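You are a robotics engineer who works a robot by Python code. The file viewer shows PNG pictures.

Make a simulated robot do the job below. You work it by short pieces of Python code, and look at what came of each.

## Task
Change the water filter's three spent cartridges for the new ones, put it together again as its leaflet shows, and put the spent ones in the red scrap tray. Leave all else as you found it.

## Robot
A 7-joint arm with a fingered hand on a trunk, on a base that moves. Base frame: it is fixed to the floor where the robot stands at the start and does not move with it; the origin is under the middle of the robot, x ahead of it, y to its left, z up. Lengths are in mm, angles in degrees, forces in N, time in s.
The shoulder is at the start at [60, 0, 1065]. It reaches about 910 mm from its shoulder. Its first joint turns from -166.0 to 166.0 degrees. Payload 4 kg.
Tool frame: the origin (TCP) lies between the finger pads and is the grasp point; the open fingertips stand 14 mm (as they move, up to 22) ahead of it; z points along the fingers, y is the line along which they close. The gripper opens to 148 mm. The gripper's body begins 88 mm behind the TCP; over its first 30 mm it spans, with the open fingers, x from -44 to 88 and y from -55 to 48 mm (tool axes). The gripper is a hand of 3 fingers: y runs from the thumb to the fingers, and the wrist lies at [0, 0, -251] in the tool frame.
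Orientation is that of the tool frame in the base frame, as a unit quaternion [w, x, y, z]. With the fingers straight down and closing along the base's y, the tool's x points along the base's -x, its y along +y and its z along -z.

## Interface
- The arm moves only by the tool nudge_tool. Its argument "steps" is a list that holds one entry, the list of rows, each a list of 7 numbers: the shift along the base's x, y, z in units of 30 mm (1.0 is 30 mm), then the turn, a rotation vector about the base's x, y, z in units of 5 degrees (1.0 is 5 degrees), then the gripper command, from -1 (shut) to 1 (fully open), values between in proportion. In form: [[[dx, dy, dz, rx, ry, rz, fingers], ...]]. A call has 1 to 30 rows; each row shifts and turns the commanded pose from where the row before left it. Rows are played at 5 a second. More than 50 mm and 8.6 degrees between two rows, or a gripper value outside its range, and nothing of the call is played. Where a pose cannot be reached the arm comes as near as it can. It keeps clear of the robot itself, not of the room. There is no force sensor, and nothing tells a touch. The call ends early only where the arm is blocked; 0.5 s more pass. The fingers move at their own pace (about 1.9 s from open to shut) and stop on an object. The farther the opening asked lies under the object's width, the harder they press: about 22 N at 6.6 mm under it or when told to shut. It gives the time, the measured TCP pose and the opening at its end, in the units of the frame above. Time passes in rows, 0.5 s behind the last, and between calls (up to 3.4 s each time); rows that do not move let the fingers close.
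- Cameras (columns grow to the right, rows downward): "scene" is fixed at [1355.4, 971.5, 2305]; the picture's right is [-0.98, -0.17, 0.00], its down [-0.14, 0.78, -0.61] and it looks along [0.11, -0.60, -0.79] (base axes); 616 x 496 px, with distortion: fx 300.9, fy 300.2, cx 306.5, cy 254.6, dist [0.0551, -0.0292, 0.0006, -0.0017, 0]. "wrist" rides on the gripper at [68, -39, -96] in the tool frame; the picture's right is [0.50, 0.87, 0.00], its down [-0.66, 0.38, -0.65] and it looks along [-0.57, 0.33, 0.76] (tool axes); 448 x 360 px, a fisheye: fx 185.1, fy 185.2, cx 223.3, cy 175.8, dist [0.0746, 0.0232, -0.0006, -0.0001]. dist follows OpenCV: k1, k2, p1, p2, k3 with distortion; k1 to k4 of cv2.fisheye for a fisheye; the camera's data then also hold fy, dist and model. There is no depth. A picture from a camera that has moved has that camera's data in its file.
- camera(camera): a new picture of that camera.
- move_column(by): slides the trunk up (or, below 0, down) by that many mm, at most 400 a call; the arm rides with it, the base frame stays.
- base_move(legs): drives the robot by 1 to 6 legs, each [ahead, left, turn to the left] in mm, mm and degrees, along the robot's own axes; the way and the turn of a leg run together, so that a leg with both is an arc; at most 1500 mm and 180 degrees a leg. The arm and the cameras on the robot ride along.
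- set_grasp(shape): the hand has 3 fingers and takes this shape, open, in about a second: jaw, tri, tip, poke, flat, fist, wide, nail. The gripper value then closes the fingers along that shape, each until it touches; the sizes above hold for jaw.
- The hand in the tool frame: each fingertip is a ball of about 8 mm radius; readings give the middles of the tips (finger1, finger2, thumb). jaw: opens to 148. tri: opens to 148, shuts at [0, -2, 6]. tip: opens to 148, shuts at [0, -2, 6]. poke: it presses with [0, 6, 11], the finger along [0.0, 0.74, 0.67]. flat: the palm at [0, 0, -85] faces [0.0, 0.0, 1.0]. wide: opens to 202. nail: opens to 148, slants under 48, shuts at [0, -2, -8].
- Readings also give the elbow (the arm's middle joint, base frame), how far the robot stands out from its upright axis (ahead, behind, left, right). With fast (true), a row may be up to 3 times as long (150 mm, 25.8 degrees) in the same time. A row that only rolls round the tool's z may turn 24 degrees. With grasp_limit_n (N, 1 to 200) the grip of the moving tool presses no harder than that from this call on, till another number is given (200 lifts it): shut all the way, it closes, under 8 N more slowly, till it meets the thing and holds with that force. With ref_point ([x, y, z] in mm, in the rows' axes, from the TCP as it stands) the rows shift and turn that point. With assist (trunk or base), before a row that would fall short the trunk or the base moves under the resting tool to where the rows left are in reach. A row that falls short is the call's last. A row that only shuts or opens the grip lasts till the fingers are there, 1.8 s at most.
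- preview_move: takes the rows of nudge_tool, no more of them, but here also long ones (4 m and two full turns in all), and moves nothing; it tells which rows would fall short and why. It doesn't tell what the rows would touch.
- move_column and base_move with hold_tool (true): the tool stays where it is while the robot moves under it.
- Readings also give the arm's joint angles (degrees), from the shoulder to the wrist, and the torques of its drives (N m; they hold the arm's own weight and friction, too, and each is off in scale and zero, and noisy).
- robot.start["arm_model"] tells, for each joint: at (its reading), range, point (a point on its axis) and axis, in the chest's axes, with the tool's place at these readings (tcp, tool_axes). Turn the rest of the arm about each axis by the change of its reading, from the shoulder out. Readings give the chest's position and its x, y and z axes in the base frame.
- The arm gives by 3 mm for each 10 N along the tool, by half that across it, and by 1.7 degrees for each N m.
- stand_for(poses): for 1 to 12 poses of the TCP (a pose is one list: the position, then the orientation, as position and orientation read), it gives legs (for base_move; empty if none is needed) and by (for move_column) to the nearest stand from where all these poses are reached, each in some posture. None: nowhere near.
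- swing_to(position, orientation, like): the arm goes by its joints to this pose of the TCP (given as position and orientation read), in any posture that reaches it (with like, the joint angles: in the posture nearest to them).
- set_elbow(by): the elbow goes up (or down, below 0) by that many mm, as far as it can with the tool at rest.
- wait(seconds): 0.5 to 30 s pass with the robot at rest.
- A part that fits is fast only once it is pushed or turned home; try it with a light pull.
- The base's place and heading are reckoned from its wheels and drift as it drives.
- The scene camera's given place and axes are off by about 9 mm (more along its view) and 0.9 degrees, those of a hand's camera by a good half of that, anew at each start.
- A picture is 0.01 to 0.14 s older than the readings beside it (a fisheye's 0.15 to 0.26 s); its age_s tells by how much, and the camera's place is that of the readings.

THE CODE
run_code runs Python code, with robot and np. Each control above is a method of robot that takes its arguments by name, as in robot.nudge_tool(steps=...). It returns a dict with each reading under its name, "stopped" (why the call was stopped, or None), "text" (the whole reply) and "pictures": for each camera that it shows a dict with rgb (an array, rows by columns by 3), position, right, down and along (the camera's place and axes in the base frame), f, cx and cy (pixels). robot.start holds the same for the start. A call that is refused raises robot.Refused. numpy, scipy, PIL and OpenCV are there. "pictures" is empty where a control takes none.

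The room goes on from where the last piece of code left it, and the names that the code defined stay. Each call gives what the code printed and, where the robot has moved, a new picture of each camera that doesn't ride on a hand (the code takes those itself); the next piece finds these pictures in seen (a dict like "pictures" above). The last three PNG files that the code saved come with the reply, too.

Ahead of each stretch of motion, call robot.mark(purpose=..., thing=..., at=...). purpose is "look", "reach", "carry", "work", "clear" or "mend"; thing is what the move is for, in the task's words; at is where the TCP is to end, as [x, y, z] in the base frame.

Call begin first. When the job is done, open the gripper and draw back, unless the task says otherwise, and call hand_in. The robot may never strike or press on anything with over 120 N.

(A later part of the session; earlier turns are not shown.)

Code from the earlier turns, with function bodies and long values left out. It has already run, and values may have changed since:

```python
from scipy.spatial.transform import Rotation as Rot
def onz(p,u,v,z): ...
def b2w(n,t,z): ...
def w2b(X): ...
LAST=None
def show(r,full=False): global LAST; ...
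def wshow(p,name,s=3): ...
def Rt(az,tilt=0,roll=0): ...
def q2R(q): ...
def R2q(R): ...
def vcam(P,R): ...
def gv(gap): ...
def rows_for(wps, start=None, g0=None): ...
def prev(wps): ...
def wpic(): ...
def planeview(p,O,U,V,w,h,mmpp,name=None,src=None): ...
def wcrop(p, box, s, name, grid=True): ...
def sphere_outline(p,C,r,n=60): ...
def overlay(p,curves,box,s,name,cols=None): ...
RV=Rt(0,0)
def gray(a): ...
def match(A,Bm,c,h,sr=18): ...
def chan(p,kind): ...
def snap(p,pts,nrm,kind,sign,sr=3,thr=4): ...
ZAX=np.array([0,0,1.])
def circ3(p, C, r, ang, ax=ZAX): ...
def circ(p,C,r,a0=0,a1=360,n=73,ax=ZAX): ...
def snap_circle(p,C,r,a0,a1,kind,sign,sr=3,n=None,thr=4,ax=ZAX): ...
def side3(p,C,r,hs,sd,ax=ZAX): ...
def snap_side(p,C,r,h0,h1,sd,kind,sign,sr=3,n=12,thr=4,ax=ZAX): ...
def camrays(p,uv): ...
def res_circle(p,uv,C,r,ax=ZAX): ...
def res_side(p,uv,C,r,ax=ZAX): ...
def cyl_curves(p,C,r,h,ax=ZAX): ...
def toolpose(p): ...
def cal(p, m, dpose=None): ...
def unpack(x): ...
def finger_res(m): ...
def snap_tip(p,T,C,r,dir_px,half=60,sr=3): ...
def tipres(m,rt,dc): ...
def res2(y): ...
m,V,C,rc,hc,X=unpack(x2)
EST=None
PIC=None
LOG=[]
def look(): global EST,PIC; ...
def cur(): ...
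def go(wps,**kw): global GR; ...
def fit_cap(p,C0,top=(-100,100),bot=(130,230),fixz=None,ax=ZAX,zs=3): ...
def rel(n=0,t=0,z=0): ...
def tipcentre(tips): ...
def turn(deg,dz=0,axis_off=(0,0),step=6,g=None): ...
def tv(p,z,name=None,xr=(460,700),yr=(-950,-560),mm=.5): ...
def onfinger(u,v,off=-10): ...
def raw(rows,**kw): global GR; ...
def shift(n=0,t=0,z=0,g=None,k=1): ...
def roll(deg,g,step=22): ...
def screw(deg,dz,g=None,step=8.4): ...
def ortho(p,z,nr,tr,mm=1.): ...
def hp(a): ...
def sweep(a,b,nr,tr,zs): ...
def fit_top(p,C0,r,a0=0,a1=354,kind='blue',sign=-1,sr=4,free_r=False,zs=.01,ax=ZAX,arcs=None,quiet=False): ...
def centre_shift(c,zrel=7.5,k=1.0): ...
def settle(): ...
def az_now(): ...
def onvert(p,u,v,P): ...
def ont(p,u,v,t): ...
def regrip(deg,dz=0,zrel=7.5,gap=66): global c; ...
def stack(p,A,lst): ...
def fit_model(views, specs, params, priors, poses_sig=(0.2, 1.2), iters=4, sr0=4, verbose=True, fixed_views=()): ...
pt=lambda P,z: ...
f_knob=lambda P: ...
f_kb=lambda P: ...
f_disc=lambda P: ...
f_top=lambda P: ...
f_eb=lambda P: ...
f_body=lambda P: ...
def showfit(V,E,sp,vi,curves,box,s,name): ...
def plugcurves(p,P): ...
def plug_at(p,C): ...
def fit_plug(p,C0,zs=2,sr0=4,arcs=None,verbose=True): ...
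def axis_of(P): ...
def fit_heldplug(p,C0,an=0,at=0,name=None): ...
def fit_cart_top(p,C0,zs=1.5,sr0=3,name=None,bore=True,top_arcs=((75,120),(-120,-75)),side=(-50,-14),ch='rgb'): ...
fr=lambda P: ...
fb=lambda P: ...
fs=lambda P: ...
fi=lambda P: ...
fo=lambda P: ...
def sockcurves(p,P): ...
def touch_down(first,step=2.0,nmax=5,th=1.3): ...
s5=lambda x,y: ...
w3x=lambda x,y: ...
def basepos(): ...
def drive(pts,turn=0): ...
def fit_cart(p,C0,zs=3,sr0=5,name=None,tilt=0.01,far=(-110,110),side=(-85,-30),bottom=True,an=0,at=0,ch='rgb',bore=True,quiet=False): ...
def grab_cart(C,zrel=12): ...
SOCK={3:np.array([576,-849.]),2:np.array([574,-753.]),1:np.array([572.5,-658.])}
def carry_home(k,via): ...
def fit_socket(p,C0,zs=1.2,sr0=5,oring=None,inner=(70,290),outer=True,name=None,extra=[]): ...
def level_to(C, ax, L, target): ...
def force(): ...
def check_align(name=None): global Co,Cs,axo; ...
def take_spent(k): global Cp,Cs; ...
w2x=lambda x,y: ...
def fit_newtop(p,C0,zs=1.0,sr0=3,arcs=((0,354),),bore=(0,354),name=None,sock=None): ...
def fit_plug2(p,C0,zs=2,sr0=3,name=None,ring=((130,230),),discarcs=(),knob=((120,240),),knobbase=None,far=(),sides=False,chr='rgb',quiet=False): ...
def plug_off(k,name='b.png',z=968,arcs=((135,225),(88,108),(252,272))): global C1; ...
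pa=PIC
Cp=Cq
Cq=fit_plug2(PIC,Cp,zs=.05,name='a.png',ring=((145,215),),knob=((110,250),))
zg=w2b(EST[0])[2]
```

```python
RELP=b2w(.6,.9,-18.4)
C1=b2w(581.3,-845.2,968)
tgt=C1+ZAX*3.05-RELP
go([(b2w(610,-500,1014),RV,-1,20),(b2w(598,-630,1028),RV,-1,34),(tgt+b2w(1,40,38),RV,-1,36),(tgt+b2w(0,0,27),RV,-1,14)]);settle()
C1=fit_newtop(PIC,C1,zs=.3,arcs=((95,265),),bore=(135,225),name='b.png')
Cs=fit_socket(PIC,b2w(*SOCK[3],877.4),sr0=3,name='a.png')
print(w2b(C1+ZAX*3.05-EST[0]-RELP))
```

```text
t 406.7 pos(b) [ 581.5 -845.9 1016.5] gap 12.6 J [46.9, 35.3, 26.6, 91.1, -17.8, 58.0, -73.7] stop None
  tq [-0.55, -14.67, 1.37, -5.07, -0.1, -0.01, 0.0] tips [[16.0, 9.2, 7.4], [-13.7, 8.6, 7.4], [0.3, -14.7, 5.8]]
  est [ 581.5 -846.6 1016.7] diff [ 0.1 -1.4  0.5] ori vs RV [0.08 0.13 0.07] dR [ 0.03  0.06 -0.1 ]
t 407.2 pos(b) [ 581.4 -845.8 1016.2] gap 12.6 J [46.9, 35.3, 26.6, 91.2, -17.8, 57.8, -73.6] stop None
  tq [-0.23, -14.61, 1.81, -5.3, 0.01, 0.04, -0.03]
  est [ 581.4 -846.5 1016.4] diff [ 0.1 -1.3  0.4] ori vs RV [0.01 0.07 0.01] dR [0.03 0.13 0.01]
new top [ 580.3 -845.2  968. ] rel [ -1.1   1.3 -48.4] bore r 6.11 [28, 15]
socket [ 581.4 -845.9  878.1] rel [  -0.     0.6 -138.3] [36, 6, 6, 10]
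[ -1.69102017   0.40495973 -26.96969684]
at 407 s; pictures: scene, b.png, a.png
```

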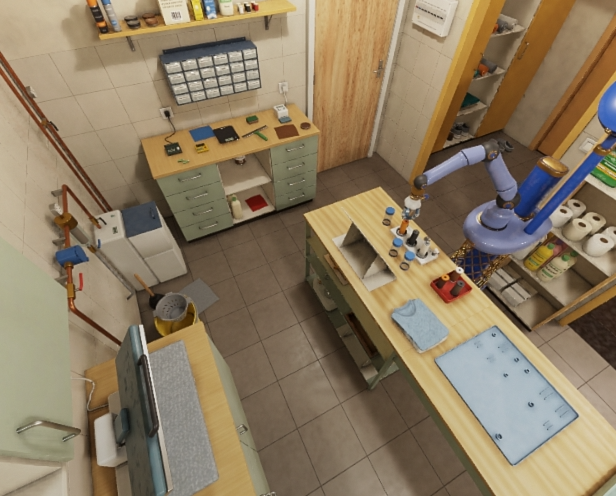

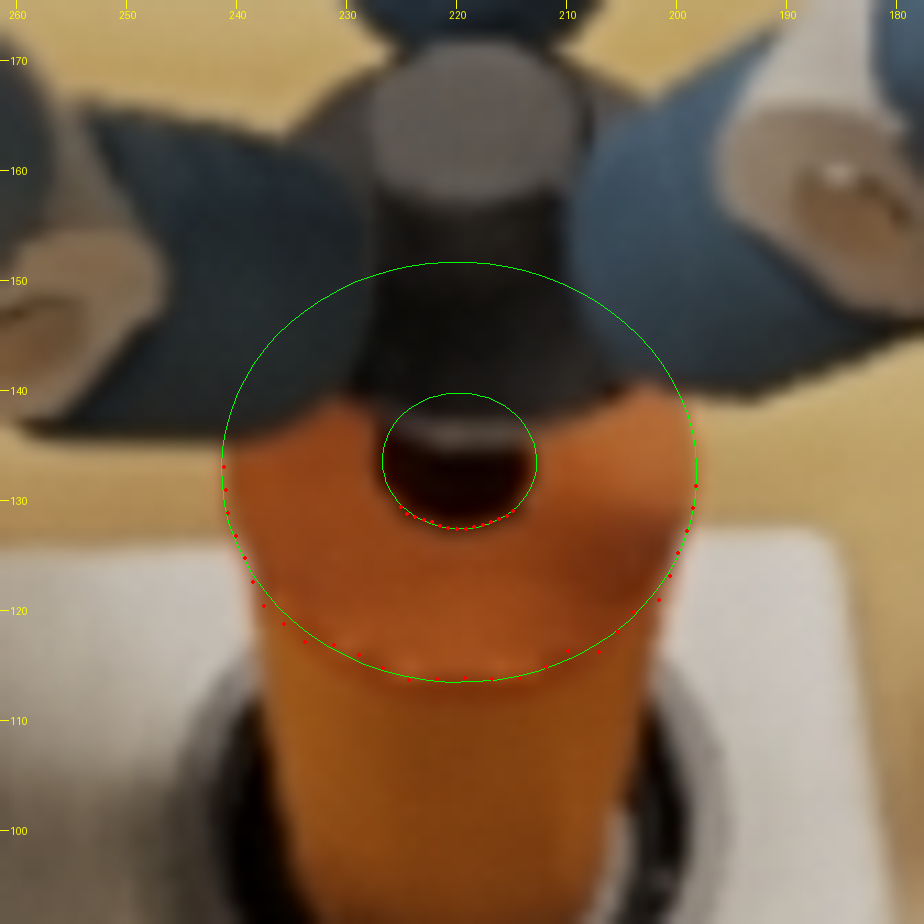

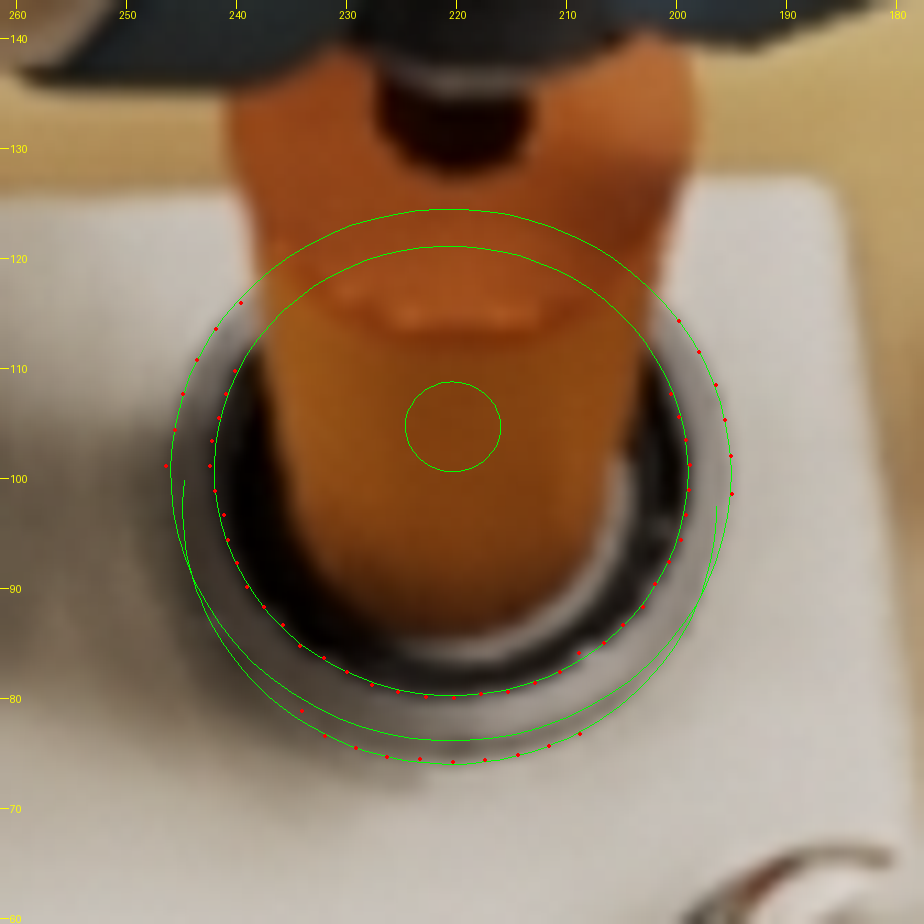

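```python
T0=LAST['joint torques']
raw(shift(-.8,0,-7)+shift(0,0,-8,None,2));settle();d=plug_off(3,arcs=((135,225),(98,112),(248,262)))
```

```text
t 408.2 pos(b) [ 579.6 -845.1 1001. ] gap 12.6 J [47.4, 36.7, 27.3, 92.5, -19.4, 55.7, -72.4] stop None
  tq [-0.72, -13.87, 1.79, -5.44, -0.04, 0.0, 0.0] tips [[16.0, 9.2, 7.4], [-13.7, 8.6, 7.4], [0.3, -14.7, 5.8]]
  est [ 579.8 -844.9 1001.2] diff [0.4 0.3 0.4] ori vs RV [0.02 0.05 0.12] dR [0.05 0.1  0.01]
t 408.7 pos(b) [ 580.  -845.  1000.6] gap 12.6 J [47.4, 36.8, 27.3, 92.4, -19.4, 55.7, -72.4] stop None
  tq [-0.19, -14.7, 2.04, -5.13, -0.01, 0.04, -0.04]
  est [ 580.2 -844.8 1000.8] diff [0.3 0.3 0.4] ori vs RV [0.03 0.05 0.06] dR [0.05 0.1  0.12]
new top [ 580.9 -844.7  968. ] rel [  0.7   0.1 -32.8] bore r 6.0 [15, 0, 4]
socket [ 580.8 -845.   879.6] rel [ 6.000e-01 -1.000e-01 -1.212e+02] [36, 6, 6, 10]
plug offset [  0.09  -0.81 -11.33] by socket [ 0.69 -0.13] F 0.2
at 409 s; pictures: scene, b.png
```

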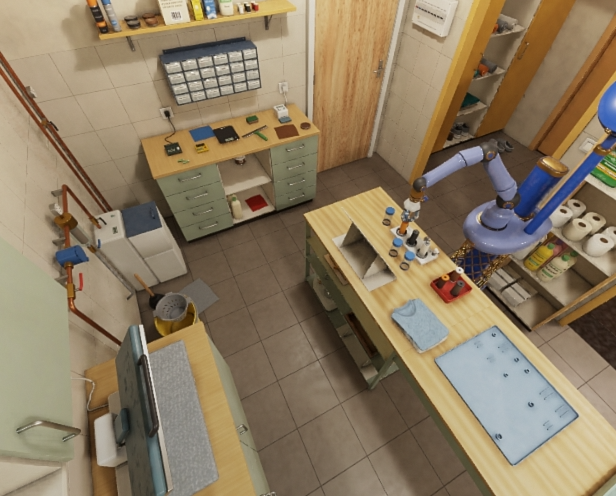

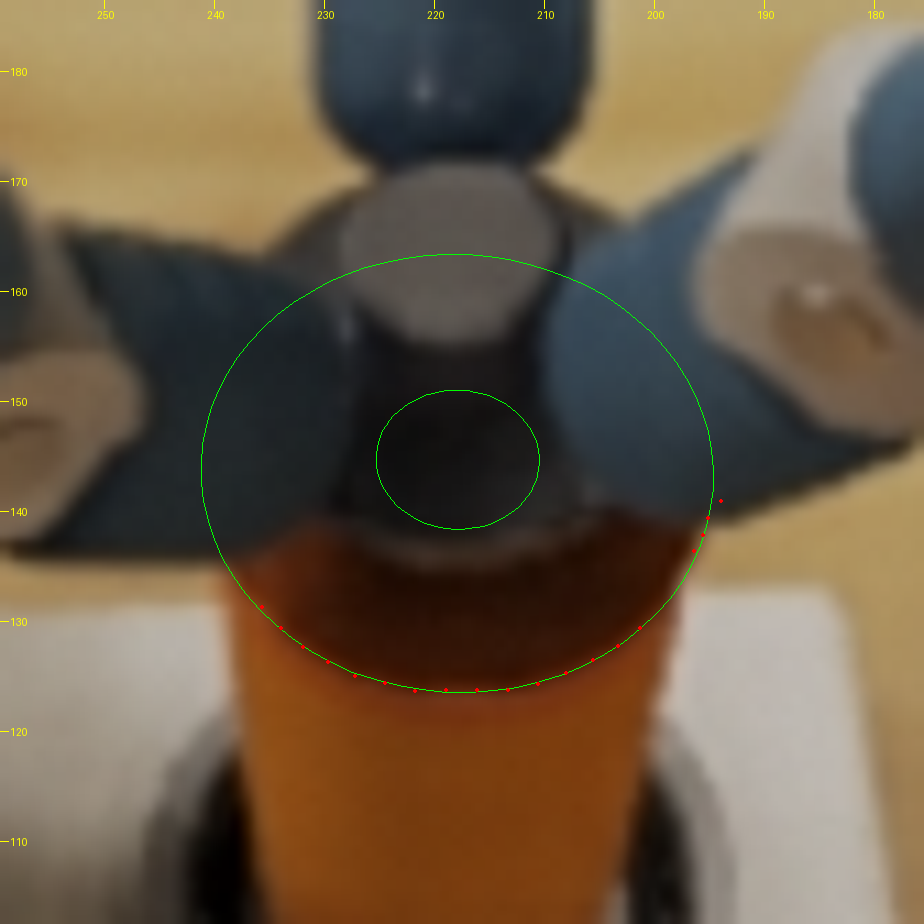

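```python
raw(shift(-.1,-.4,-2)+shift(0,0,-6,None,3)+shift());print('F',force())
if force()<2:
    raw(shift(0,0,-5.6,None,2)+shift());print('F',force())
    for k in range(3):
        if force()>4: break
        raw(shift(0,0,-1.3)+shift());print('F',force())
wcrop(PIC,(170,105,265,200),9,'c.png')
```

```text
t 409.7 pos(b) [ 580.1 -847.4  992.3] gap 12.6 J [47.2, 37.7, 27.0, 92.5, -19.8, 54.8, -72.2] stop None
  tq [-0.31, -14.69, 1.83, -5.37, -0.05, -0.08, -0.06] tips [[16.0, 9.2, 7.4], [-13.7, 8.6, 7.4], [0.3, -14.7, 5.8]]
  est [ 580.7 -847.2  992.3] diff [ 1.2  0.4 -0.1] ori vs RV [0.02 0.15 0.01] dR [-0.09  0.1   0.01]
F -0.2
t 410.6 pos(b) [ 581.2 -846.7  990.3] gap 12.6 J [47.1, 37.9, 26.9, 92.6, -19.8, 54.5, -72.2] stop None
  tq [0.37, -12.72, 1.31, -4.03, -0.19, -0.28, -0.06] tips [[16.0, 9.2, 7.4], [-13.7, 8.6, 7.4], [0.3, -14.7, 5.8]]
  est [ 581.5 -846.5  990. ] diff [ 0.4  0.5 -0.7] ori vs RV [0.11 0.06 0.06] dR [ 0.04  0.25 -0.11]
F 4.1
at 411 s; pictures: scene, c.png
```

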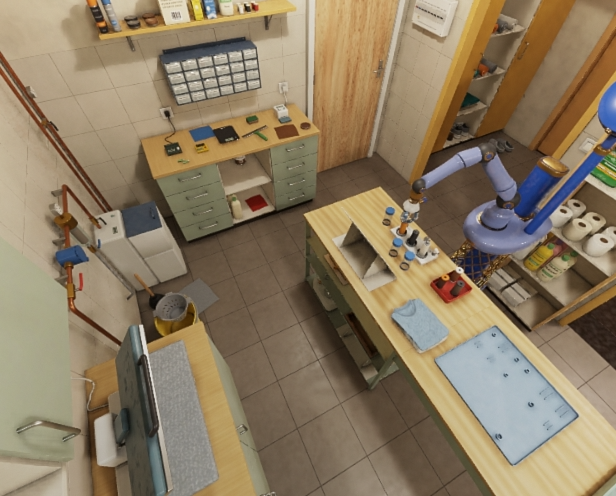

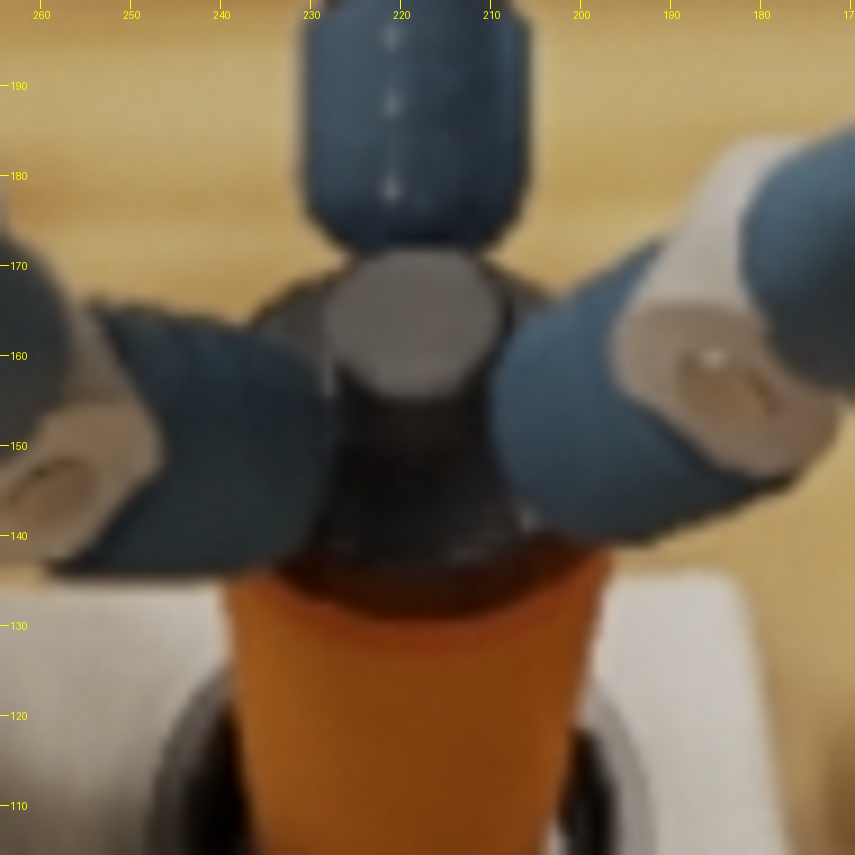

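```python
Ch=onz(pa,*w3x(1197,636),955.5);print(w2b(Ch))
Ch=fit_cap(pa,Ch,zs=.5)
robot.mark(purpose="clear",thing="top plug on the new orange cartridge",at=list(map(float,rel(0,0,28))))
raw(shift(0,0,3,gv(29))+shift(0,0,1.5,gv(29))+shift(0,0,28,gv(29),2));pb=PIC
wcrop(pb,(170,70,265,175),9,'c.png')
robot.mark(purpose="reach",thing="third housing",at=list(map(float,Ch-ZAX*7.5)))
b=w2b(Ch)
go([(b2w(b[0]+2,-930,1022),RV,gv(68),28),(b2w(b[0],b[1],995),RV,gv(68),18)]);settle()
c=fit_cap(PIC,Ch,zs=1);wshow(PIC,'b.png',3)
```

```text
[ 591.97128285 -965.13563047  955.5       ]
cap [ 599.2 -973.8  955.5] rel tcp [  20.2 -223.   -62.1] rms 0.13 50
t 411.8 pos(b) [ 580.7 -847.2 1019.2] gap 30.6 J [47.8, 35.3, 27.7, 91.1, -18.4, 58.2, -73.3] stop None
  tq [-0.12, -13.71, 2.02, -5.48, 0.0, 0.15, -0.06] tips [[19.8, 12.7, 5.8], [-19.8, 12.4, 6.5], [0.6, -22.6, 5.7]]
  est [ 581.3 -847.5 1019.2] diff [ 1.2 -0.6  0.1] ori vs RV [-0.01  0.01  0.03] dR [-0.03  0.02  0.07]
t 413.7 pos(b) [ 598.1 -972.6  994.4] gap 68.3 J [51.6, 50.6, 24.4, 67.1, -20.3, 66.6, -85.8] stop None
  tq [-0.13, -17.71, 1.65, -5.42, -0.12, 0.01, 0.0] tips [[36.1, 21.5, 5.2], [-36.5, 21.1, 7.0], [-0.5, -41.9, 5.8]]
  est [ 597.7 -972.3  993.8] diff [-0.7  0.7 -1.3] ori vs RV [0.06 0.14 0.06] dR [-0.01  0.09 -0.11]
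t 414.2 pos(b) [ 598.  -972.8  994.2] gap 68.3 J [51.6, 50.5, 24.4, 67.3, -20.4, 66.4, -85.7] stop None
  tq [-0.23, -17.88, 2.11, -5.33, -0.04, 0.02, -0.02]
  est [ 597.6 -972.4  993.5] diff [-0.8  0.8 -1.3] ori vs RV [-0.01  0.07  0.  ] dR [-0.03  0.15  0.  ]
cap [ 597.  -971.7  955.4] rel tcp [ -0.6   0.7 -38.2] rms 0.33 48
at 414 s; pictures: scene, c.png, b.png
```

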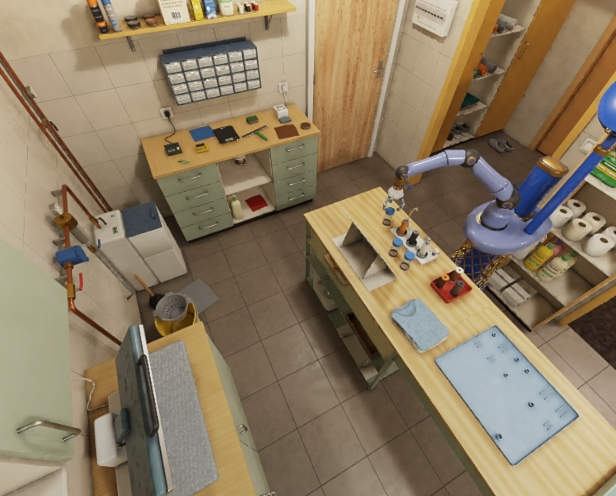

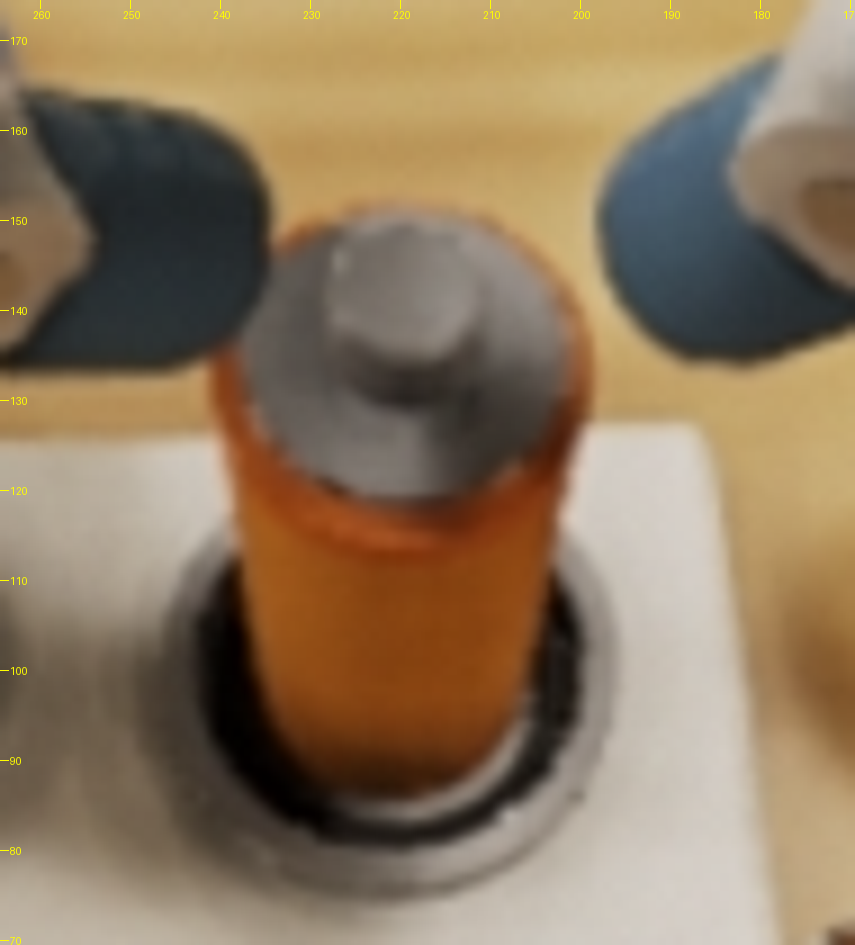

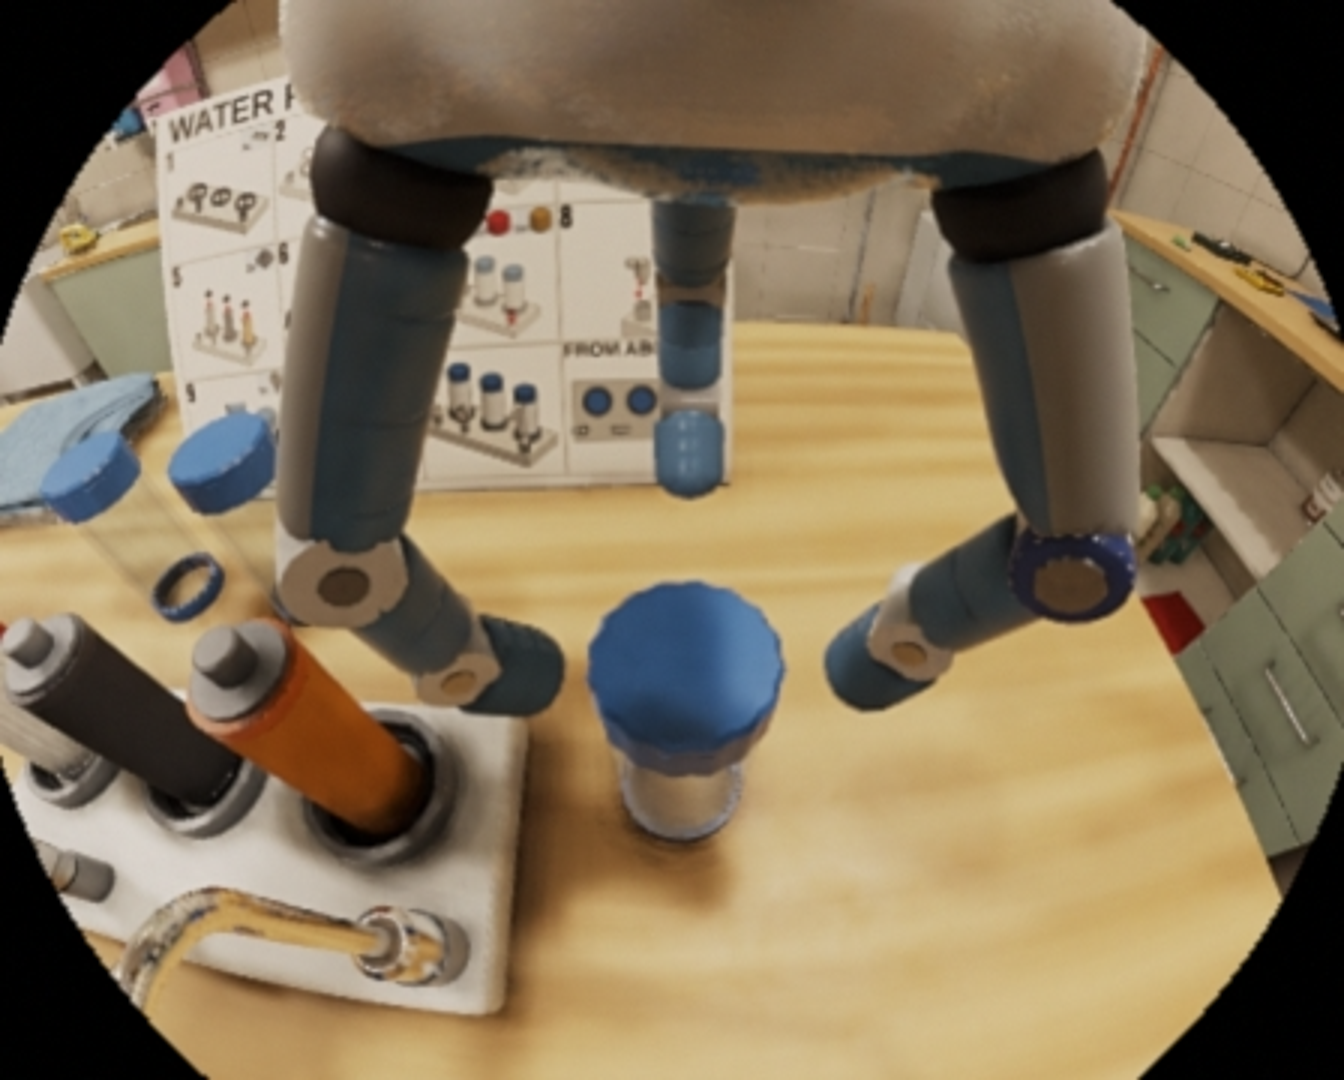

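```python
print([ (j['range']) for j in robot.start['arm_model']['joints']] if isinstance(robot.start['arm_model'],dict) and 'joints' in robot.start['arm_model'] else robot.start['arm_model'])
def azof(R): return float(np.degrees(Rot.from_matrix(R@RV.T).as_rotvec())[2])
for i in range(8,90):
    p=LOG[i];print(i,w2b(p['tcp']).round(1),round(azof(p['R'])),p['J'],round(-p['tips'][2][1],1))
```

```text
{'at': [37.13, -3.2, 1.67, 118.72, 0.1, 64.48, -125.5], 'range': [[-164.0, 164.0], [-84.0, 118.0], [-147.0, 147.0], [2.0, 147.0], [-164.0, 164.0], [-115.0, 115.0], [-172.0, 172.0]], 'point': [[60.0, 0.0, -161.7], [60.0, 0.0, 0.2], [55.5, 3.4, 101.0], [74.7, -9.8, 338.3], [163.6, -73.2, 326.7], [325.2, -188.4, 231.9], [325.2, -188.4, 161.9]], 'axis': [[0.0, 0.0, -1.0], [0.6036, 0.7973, 0.0], [-0.0445, 0.0337, 0.9984], [0.5801, 0.8146, -0.0016], [0.7347, -0.5241, -0.4308], [0.5807, 0.8141, -0.0001], [0.0, -0.0001, -1.0]], 'slides': [False, False, False, False, False, False, False], 'tcp': [325.1, -188.4, -18.7], 'tool_axes': [[-1.0, -0.0001, 0.0], [-0.0001, 1.0, -0.0001], [0.0, -0.0001, -1.0]]}
8 [ 573.4 -657.6  982. ] 75 [15.6, 29.2, 12.1, 105.1, -8.1, 46.7, -134.6] 30.9
9 [ 573.7 -656.1  981.9] 102 [20.6, 29.9, 18.7, 105.2, -12.7, 47.1, -158.0] 30.9
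10 [ 573.7 -658.1  980.6] 180 [-28.9, 37.5, -46.5, 105.2, 34.2, 52.3, 86.3] 42.1
11 [ 570.6 -658.5  981.3] 180 [-29.1, 36.8, -46.6, 106.2, 33.9, 51.8, 85.8] 32.4
12 [ 569.8 -658.6  982.4] -90 [-14.2, 30.8, -26.2, 105.7, 18.0, 48.0, 8.7] 32.4
13 [ 569.1 -658.7  983. ] 0 [1.2, 28.2, -6.1, 106.0, 3.7, 46.3, -69.5] 34.8
14 [ 569.5 -658.9  983.6] 100 [19.0, 28.8, 16.2, 106.2, -10.7, 46.5, -157.9] 33.1
15 [ 568.5 -658.   984.9] 99 [-40.3, 46.6, -65.0, 106.5, 49.2, 60.3, 155.0] 41.7
16 [ 570.6 -658.9  982.6] 100 [-40.0, 46.9, -64.5, 106.3, 49.4, 60.2, 154.9] 33.2
17 [ 571.  -658.3  983.7] -170 [-28.6, 36.2, -45.6, 105.9, 32.5, 51.8, 77.0] 33.2
18 [ 571.  -658.9  984.6] -80 [-13.6, 30.3, -25.0, 105.7, 16.6, 47.8, 0.0] 33.2
19 [ 571.5 -657.7  985.5] 10 [2.2, 28.1, -4.8, 105.7, 2.9, 46.4, -78.8] 33.2
20 [ 570.6 -658.6  985.4] 100 [18.0, 28.8, 15.1, 105.8, -10.2, 46.6, -158.1] 33.2
21 [ 570.6 -658.6  985.4] 100 [18.0, 28.8, 15.1, 105.8, -10.2, 46.6, -158.1] 33.2
22 [ 571.4 -658.8  986. ] 100 [-40.4, 47.2, -65.3, 105.8, 49.4, 61.0, 154.9] 40.7
23 [ 573.6 -657.6  985.4] 100 [-40.4, 47.3, -65.2, 105.8, 49.5, 60.9, 155.1] 33.5
24 [ 571.3 -657.4  985.7] -170 [-28.9, 36.1, -46.1, 105.8, 32.7, 52.2, 77.1] 31.1
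25 [ 572.  -659.5  987.6] -80 [-14.2, 30.5, -25.9, 105.3, 17.2, 48.4, -0.6] 33.2
26 [ 572.3 -657.9  987.8] 10 [1.0, 27.9, -6.1, 105.6, 3.5, 46.4, -79.4] 33.2
27 [ 572.  -657.6  990.2] 100 [18.3, 28.3, 15.7, 105.7, -10.6, 47.3, -157.7] 34.1
28 [ 571.  -657.6 1010.4] 100 [18.7, 26.3, 16.3, 104.6, -9.8, 50.3, -158.1] 34.1
29 [ 572.6 -657.4 1119.8] 100 [20.4, 18.7, 18.2, 94.9, -6.7, 67.3, -160.8] 34.1
30 [ 572.6 -657.4 1119.8] 100 [20.4, 18.7, 18.2, 94.9, -6.7, 67.3, -160.8] 34.1
31 [ 700.2 -639.8  963. ] 0 [1.1, 49.0, -2.7, 71.5, 2.2, 59.1, -64.5] 34.1
32 [ 700.2 -639.8  963. ] 0 [1.1, 49.0, -2.7, 71.5, 2.2, 59.1, -64.5] 34.1
33 [ 700.2 -639.8  963. ] 0 [1.1, 49.0, -2.7, 71.5, 2.2, 59.1, -64.5] 34.1
34 [ 700.6 -640.   956.3] 0 [1.2, 49.5, -2.7, 72.1, 2.2, 58.0, -64.6] 34.1
35 [ 700.6 -640.   956.3] 0 [1.2, 49.5, -2.7, 72.1, 2.2, 58.0, -64.6] 34.1
36 [ 699.1 -640.5  954.4] 0 [1.2, 49.5, -2.7, 72.3, 2.1, 57.7, -64.6] 34.1
37 [ 699.1 -640.5  954.4] 0 [1.2, 49.5, -2.7, 72.3, 2.1, 57.7, -64.6] 34.1
38 [ 699.2 -640.4  998.9] 0 [1.5, 46.3, -2.5, 70.1, 1.9, 63.5, -64.6] 44.4
39 [ 573.5 -750.4 1021.5] 100 [-26.2, 44.6, -63.8, 98.4, 43.6, 65.9, 149.2] 44.4
40 [ 573.5 -750.4 1021.5] 100 [-26.2, 44.6, -63.8, 98.4, 43.6, 65.9, 149.2] 44.4
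41 [ 573.6 -753.1  980.2] 100 [-23.9, 47.9, -60.0, 100.2, 47.0, 61.2, 146.6] 44.4
42 [ 573.  -750.3  978.5] 100 [-24.1, 47.9, -59.9, 100.5, 47.2, 60.9, 146.6] 37.5
43 [ 571.6 -749.2  977.9] 145 [-19.0, 42.4, -50.5, 100.7, 38.5, 56.2, 107.9] 32.3
44 [ 574.2 -749.7  979.7] 105 [36.7, 34.2, 25.8, 100.3, -18.6, 50.0, -168.1] 32.3
45 [ 574.4 -749.9  979.7] 105 [36.7, 34.3, 25.8, 100.2, -18.6, 50.0, -168.2] 32.3
46 [ 573.7 -751.2  983.5] 98 [-22.6, 45.4, -57.1, 100.5, 44.1, 59.7, 151.0] 40.8
47 [ 574.1 -752.1  982.9] 98 [-22.5, 45.4, -57.1, 100.4, 44.0, 59.7, 150.8] 40.8
48 [ 573.7 -752.   982.9] 98 [-22.4, 45.5, -57.0, 100.2, 44.0, 59.7, 150.8] 32.9
49 [ 573.7 -752.   982.9] 98 [-22.4, 45.5, -57.0, 100.2, 44.0, 59.7, 150.8] 32.9
50 [ 572.9 -751.6  985.3] 105 [37.5, 33.7, 26.6, 100.4, -18.8, 50.5, -168.1] 33.3
51 [ 572.9 -751.9  988. ] 98 [-21.9, 44.5, -56.2, 100.2, 42.8, 59.6, 151.6] 42.6
52 [ 573.1 -751.8  987.1] 98 [-22.0, 44.5, -56.2, 100.2, 42.7, 59.5, 151.5] 42.6
53 [ 573.3 -753.   985.4] 98 [-21.7, 44.7, -55.9, 100.2, 42.9, 59.3, 151.2] 32.4
54 [ 573.4 -752.9  985.3] 98 [-21.6, 44.8, -55.9, 100.1, 42.9, 59.3, 151.2] 32.4
55 [ 572.8 -751.8  987.5] 105 [38.6, 33.7, 28.1, 100.2, -19.7, 51.2, -167.4] 32.4
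56 [ 572.9 -751.7  987.5] 105 [38.6, 33.7, 28.1, 100.3, -19.7, 51.2, -167.4] 32.4
57 [ 573.1 -751.2  994.1] 105 [42.5, 34.4, 33.7, 99.9, -23.2, 53.0, -164.7] 32.4
58 [ 571.1 -753.3 1118.9] 105 [45.8, 25.1, 38.1, 90.2, -16.2, 70.4, -170.3] 32.4
59 [ 571.2 -752.9 1118.5] 105 [45.7, 25.1, 38.1, 90.2, -16.2, 70.4, -170.2] 32.4
60 [ 701.8 -748.9  958.9] 0 [19.3, 53.6, 11.8, 64.4, -11.0, 63.0, -67.9] 32.4
61 [ 701.7 -748.8  959.4] 0 [19.4, 53.5, 11.8, 64.5, -11.0, 63.0, -67.9] 32.4
62 [ 702.3 -749.2  948.8] 0 [19.3, 54.3, 11.7, 64.8, -11.1, 61.9, -67.8] 32.4
63 [ 702.1 -749.7  948.5] 0 [19.4, 54.3, 11.7, 64.9, -11.1, 61.8, -67.8] 32.4
64 [ 702.1 -750.6  947.8] 0 [19.4, 54.5, 11.6, 64.8, -11.1, 61.7, -67.9] 32.4
65 [ 699.9 -748.   998.9] 0 [19.5, 50.3, 12.2, 63.3, -10.5, 67.3, -68.2] 41.2
66 [ 576.3 -847.6 1035.2] 100 [-1.9, 40.5, -44.9, 86.8, 30.2, 65.5, 150.7] 41.2
67 [ 576.1 -847.3 1035.1] 100 [-1.9, 40.5, -44.9, 86.8, 30.2, 65.5, 150.7] 41.2
68 [ 575.6 -846.7  982.7] 100 [-0.7, 44.4, -42.3, 90.1, 33.3, 59.0, 148.4] 41.2
69 [ 575.7 -846.7  982.8] 100 [-0.7, 44.3, -42.3, 90.1, 33.3, 59.0, 148.4] 41.2
70 [ 575.5 -848.6  981.3] 100 [-0.5, 44.5, -42.2, 90.1, 33.4, 58.8, 148.2] 32.1
71 [ 575.5 -848.5  981.3] 100 [-0.5, 44.5, -42.2, 90.1, 33.4, 58.8, 148.2] 32.1
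72 [ 575.  -846.2  982.7] 105 [56.0, 44.6, 42.6, 89.9, -33.4, 59.3, -169.2] 32.1
73 [ 575.  -846.2  982.7] 105 [56.1, 44.6, 42.6, 90.0, -33.3, 59.2, -169.2] 32.1
74 [ 575.2 -848.   982.8] 98 [0.2, 44.1, -41.3, 90.1, 32.9, 58.7, 150.6] 40.8
75 [ 575.6 -848.   981.8] 98 [0.2, 44.1, -41.3, 90.1, 32.8, 58.7, 150.4] 40.8
76 [ 574.5 -848.1  982.7] 98 [0.0, 44.0, -41.3, 90.3, 32.7, 58.6, 150.4] 33.7
77 [ 573.2 -846.8  984.6] 105 [56.1, 44.1, 42.7, 90.4, -33.5, 59.2, -169.2] 33.0
78 [ 574.4 -847.1  986.1] 98 [0.1, 43.5, -41.1, 90.1, 31.9, 58.8, 151.2] 41.7
79 [ 574.4 -846.5  985.2] 98 [0.2, 43.5, -41.0, 90.1, 31.9, 58.8, 151.1] 41.7
80 [ 574.5 -846.8  983.6] 98 [0.2, 43.6, -40.9, 90.2, 31.9, 58.7, 151.0] 32.4
81 [ 574.5 -847.6  990.4] 105 [56.3, 43.8, 43.1, 89.9, -33.2, 60.1, -169.5] 32.4
82 [ 574.9 -847.6  990.1] 105 [56.2, 43.9, 43.1, 89.8, -33.2, 60.1, -169.6] 32.4
83 [ 575.3 -846.5 1117.4] 105 [59.7, 37.2, 51.8, 79.3, -29.2, 77.6, -172.9] 31.7
84 [ 575.3 -846.8 1117.7] 105 [59.7, 37.3, 51.8, 79.2, -29.2, 77.7, -172.9] 32.8
85 [ 591.2 -974.8  959. ] 0 [50.2, 55.1, 24.3, 64.8, -22.4, 64.3, -86.1] 32.6
86 [ 591.  -975.9  958.2] 0 [50.5, 55.3, 24.6, 64.6, -22.1, 64.4, -86.5] 32.6
87 [ 590.2 -974.8  947.4] 0 [50.5, 55.9, 24.3, 65.3, -22.3, 62.9, -86.3] 32.6
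88 [ 590.1 -974.7  947.3] 0 [50.5, 55.9, 24.3, 65.4, -22.3, 62.9, -86.3] 32.6
89 [ 588.7 -975.3  992.8] 0 [50.8, 52.3, 25.0, 64.1, -21.0, 67.6, -87.1] 42.3
at 414 s; pictures: none, as the robot has not moved
```

```python
def grab_housing(c,zrel=8):
    d=w2b(c-EST[0]);dz=d[2]-zrel
    raw(shift(d[0]*.7,d[1]*.7,-14,None,1)+shift(0,0,dz+14,None,3));settle()
    c=fit_cap(PIC,c,zs=1.5);dn,dt,dz=centre_shift(c,zrel,.6)
    raw(shift(dn,dt,dz*.5,-1)+shift(0,0,0,-1,5));settle()
    c=fit_cap(PIC,c,zs=1.5);print(LAST['fingertips']);return c
c=grab_housing(c);PG3=PIC
overlay(PIC,[circ(PIC,c,rc),circ(PIC,c-ZAX*hc,rc,90,270),circ(PIC,c-ZAX*117,26.3,90,270),circ(PIC,c-ZAX*106,26.3,90,270),circ(PIC,c-ZAX*106,22.4,90,270)],(165,80,275,215),8,'a.png');wcrop(PIC,(180,85,260,150),12,'b.png')
```

```text
t 415.4 pos(b) [ 595.7 -973.9  949. ] gap 68.3 J [51.3, 53.6, 23.2, 69.5, -21.3, 61.1, -85.1] stop None
  tq [-0.2, -17.7, 1.89, -5.53, -0.07, -0.06, -0.05] tips [[36.1, 21.5, 5.2], [-36.5, 21.1, 7.0], [-0.5, -41.9, 5.8]]
  est [ 596.1 -973.6  949.1] diff [0.7 0.6 0.1] ori vs RV [0.06 0.15 0.13] dR [0.11 0.29 0.02]
t 415.9 pos(b) [ 595.8 -974.1  949.2] gap 68.3 J [51.4, 53.6, 23.2, 69.5, -21.3, 61.1, -85.1] stop None
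  tq [-0.19, -18.09, 2.04, -5.38, -0.03, 0.08, -0.04]
  est [ 596.1 -973.8  949.2] diff [0.6 0.6 0. ] ori vs RV [0.05 0.14 0.12] dR [0.09 0.27 0.  ]
cap [ 596.9 -972.6  954.8] rel tcp [0.8 1.2 5.6] rms 0.4 49
t 417.5 pos(b) [ 597.1 -972.4  947.8] gap 51.8 J [51.2, 53.7, 23.2, 69.6, -21.3, 60.9, -85.0] stop None
  tq [-0.18, -18.51, 2.24, -5.61, -0.04, 0.05, -0.04] tips [[29.2, 18.4, 5.3], [-28.2, 14.7, 5.1], [-0.3, -31.9, 5.4]]
  est [ 597.6 -972.1  948.1] diff [0.9 0.7 0.5] ori vs RV [-0.    0.06 -0.02] dR [-0.    0.11 -0.05]
t 418.0 pos(b) [ 597.1 -972.4  947.8] gap 51.8 J [51.2, 53.7, 23.2, 69.6, -21.3, 60.9, -85.0] stop None
  tq [-0.22, -18.38, 2.18, -5.66, -0.01, 0.04, -0.04]
  est [ 597.6 -972.1  948.1] diff [0.9 0.7 0.7] ori vs RV [-0.    0.05 -0.02] dR [-0.    0.11 -0.05]
cap [ 598.4 -971.1  955.6] rel tcp [0.8 1.  7.5] rms 0.37 49
[[29.2, 18.4, 5.3], [-28.2, 14.7, 5.1], [-0.3, -31.9, 5.4]]
at 418 s; pictures: scene, a.png, b.png
```

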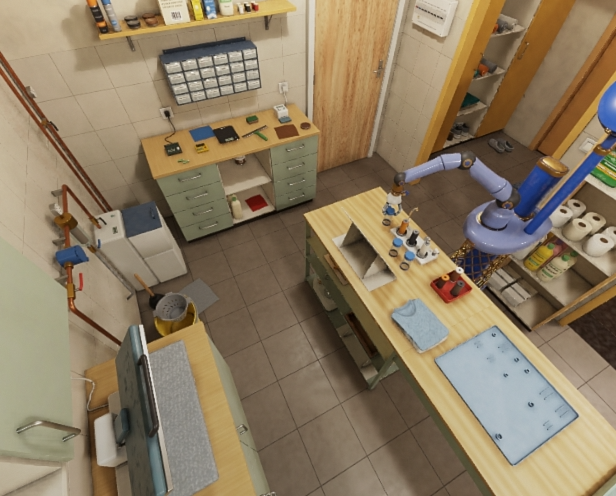

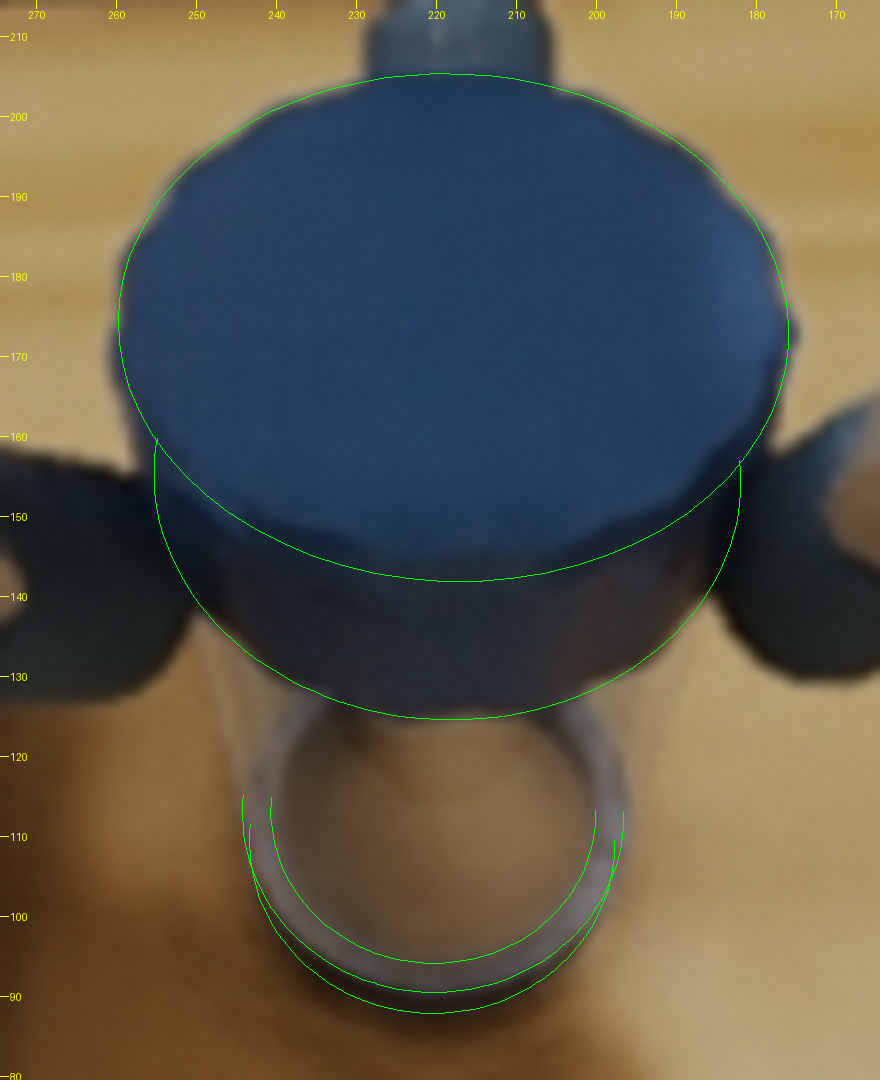

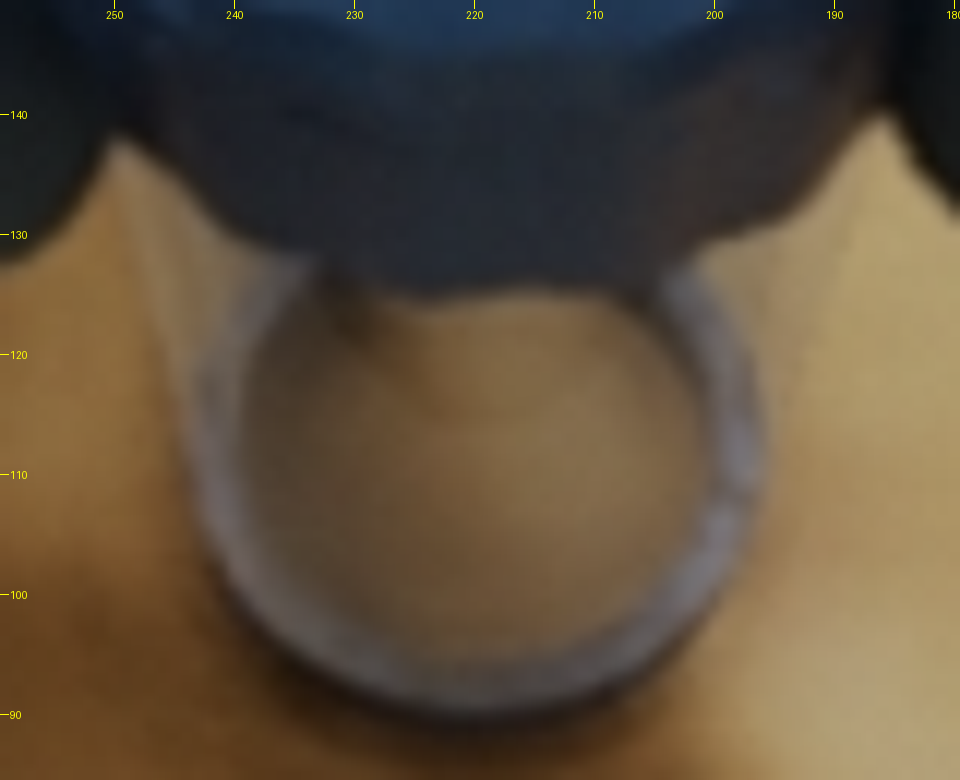

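```python
SOCK[3]=np.array([581.2,-845.8])
RELH=EST[1].T@(c-EST[0])
robot.mark(purpose="carry",thing="third housing over the orange cartridge",at=list(map(float,b2w(*SOCK[3],988))))
R1=Rt(0,100) if False else Rot.from_rotvec([0,0,np.radians(100)]).as_matrix()@RV
Rz=lambda a:Rot.from_rotvec([0,0,np.radians(a)]).as_matrix()@RV
tgt=b2w(*SOCK[3],1117)-Rz(100)@RELH
wps=[(rel(0,0,20),Rz(0),-1,10),(b2w(595,-960,1050),Rz(30),-1,25),(b2w(590,-925,1105),Rz(60),-1,20),(tgt+b2w(0,-25,4),Rz(88),-1,20),(tgt,Rz(100),-1,12)]
prev(wps)
```

```text
every row is in reach
fingertips at the last pose, as now bent (base frame): [[956.0, -383.0, 1104.0], [944.0, -327.0, 1104.0], [997.0, -342.0, 1104.0]]
at 418 s; pictures: scene
```

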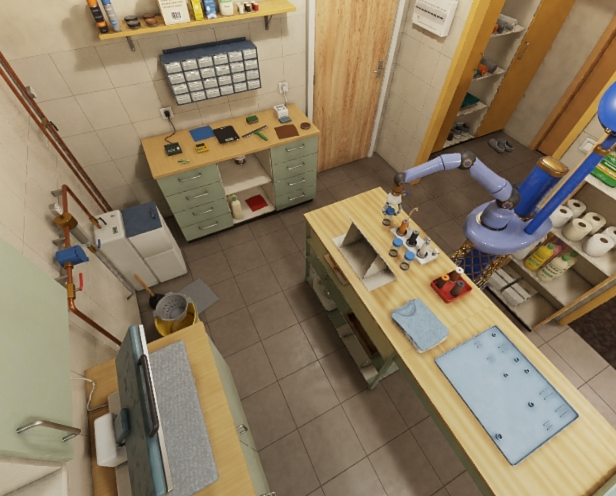

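```python
go(wps);settle()
c=fit_cap(PIC,EST[0]+EST[1]@RELH,zs=1.5)
Cs=b2w(*SOCK[3],877.4)
overlay(PIC,[circ(PIC,c-ZAX*117,26.3,90,270),circ(PIC,c-ZAX*106,22.4,90,270),circ(PIC,Cs,27.6),circ(PIC,Cs+ZAX*90.6,18.85)],(175,50,265,140),10,'a.png');wcrop(PIC,(175,50,265,140),10,'b.png');wshow(PIC,'c.png',2)
```

```text
t 421.8 pos(b) [ 582.6 -847.1 1110.3] gap 51.5 J [61.6, 35.7, 51.6, 83.1, -28.2, 74.8, -166.7] stop None
  tq [-0.39, -13.2, 3.17, -5.95, -0.09, 0.1, -0.07] tips [[30.0, 17.3, 5.8], [-26.9, 16.2, 4.9], [-0.3, -31.9, 5.4]]
  est [ 582.3 -846.6 1110.8] diff [-0.6  0.9  1. ] ori vs RV [-2.0000e-02 -1.5000e-01  1.0016e+02] dR [ 0.11  0.02 -0.06]
t 422.3 pos(b) [ 582.7 -847.3 1110.1] gap 51.5 J [61.6, 35.8, 51.6, 83.0, -28.2, 74.8, -166.7] stop None
  tq [-0.18, -13.47, 3.5, -5.64, -0.02, -0.01, -0.02]
  est [ 582.4 -846.8 1110.6] diff [-0.6  0.9  1. ] ori vs RV [  0.    -0.16 100.05] dR [0.15 0.05 0.04]
cap [ 581.5 -846.8 1118.6] rel tcp [-0.9  0.   8. ] rms 0.48 47
at 422 s; pictures: scene, a.png, b.png, c.png
```

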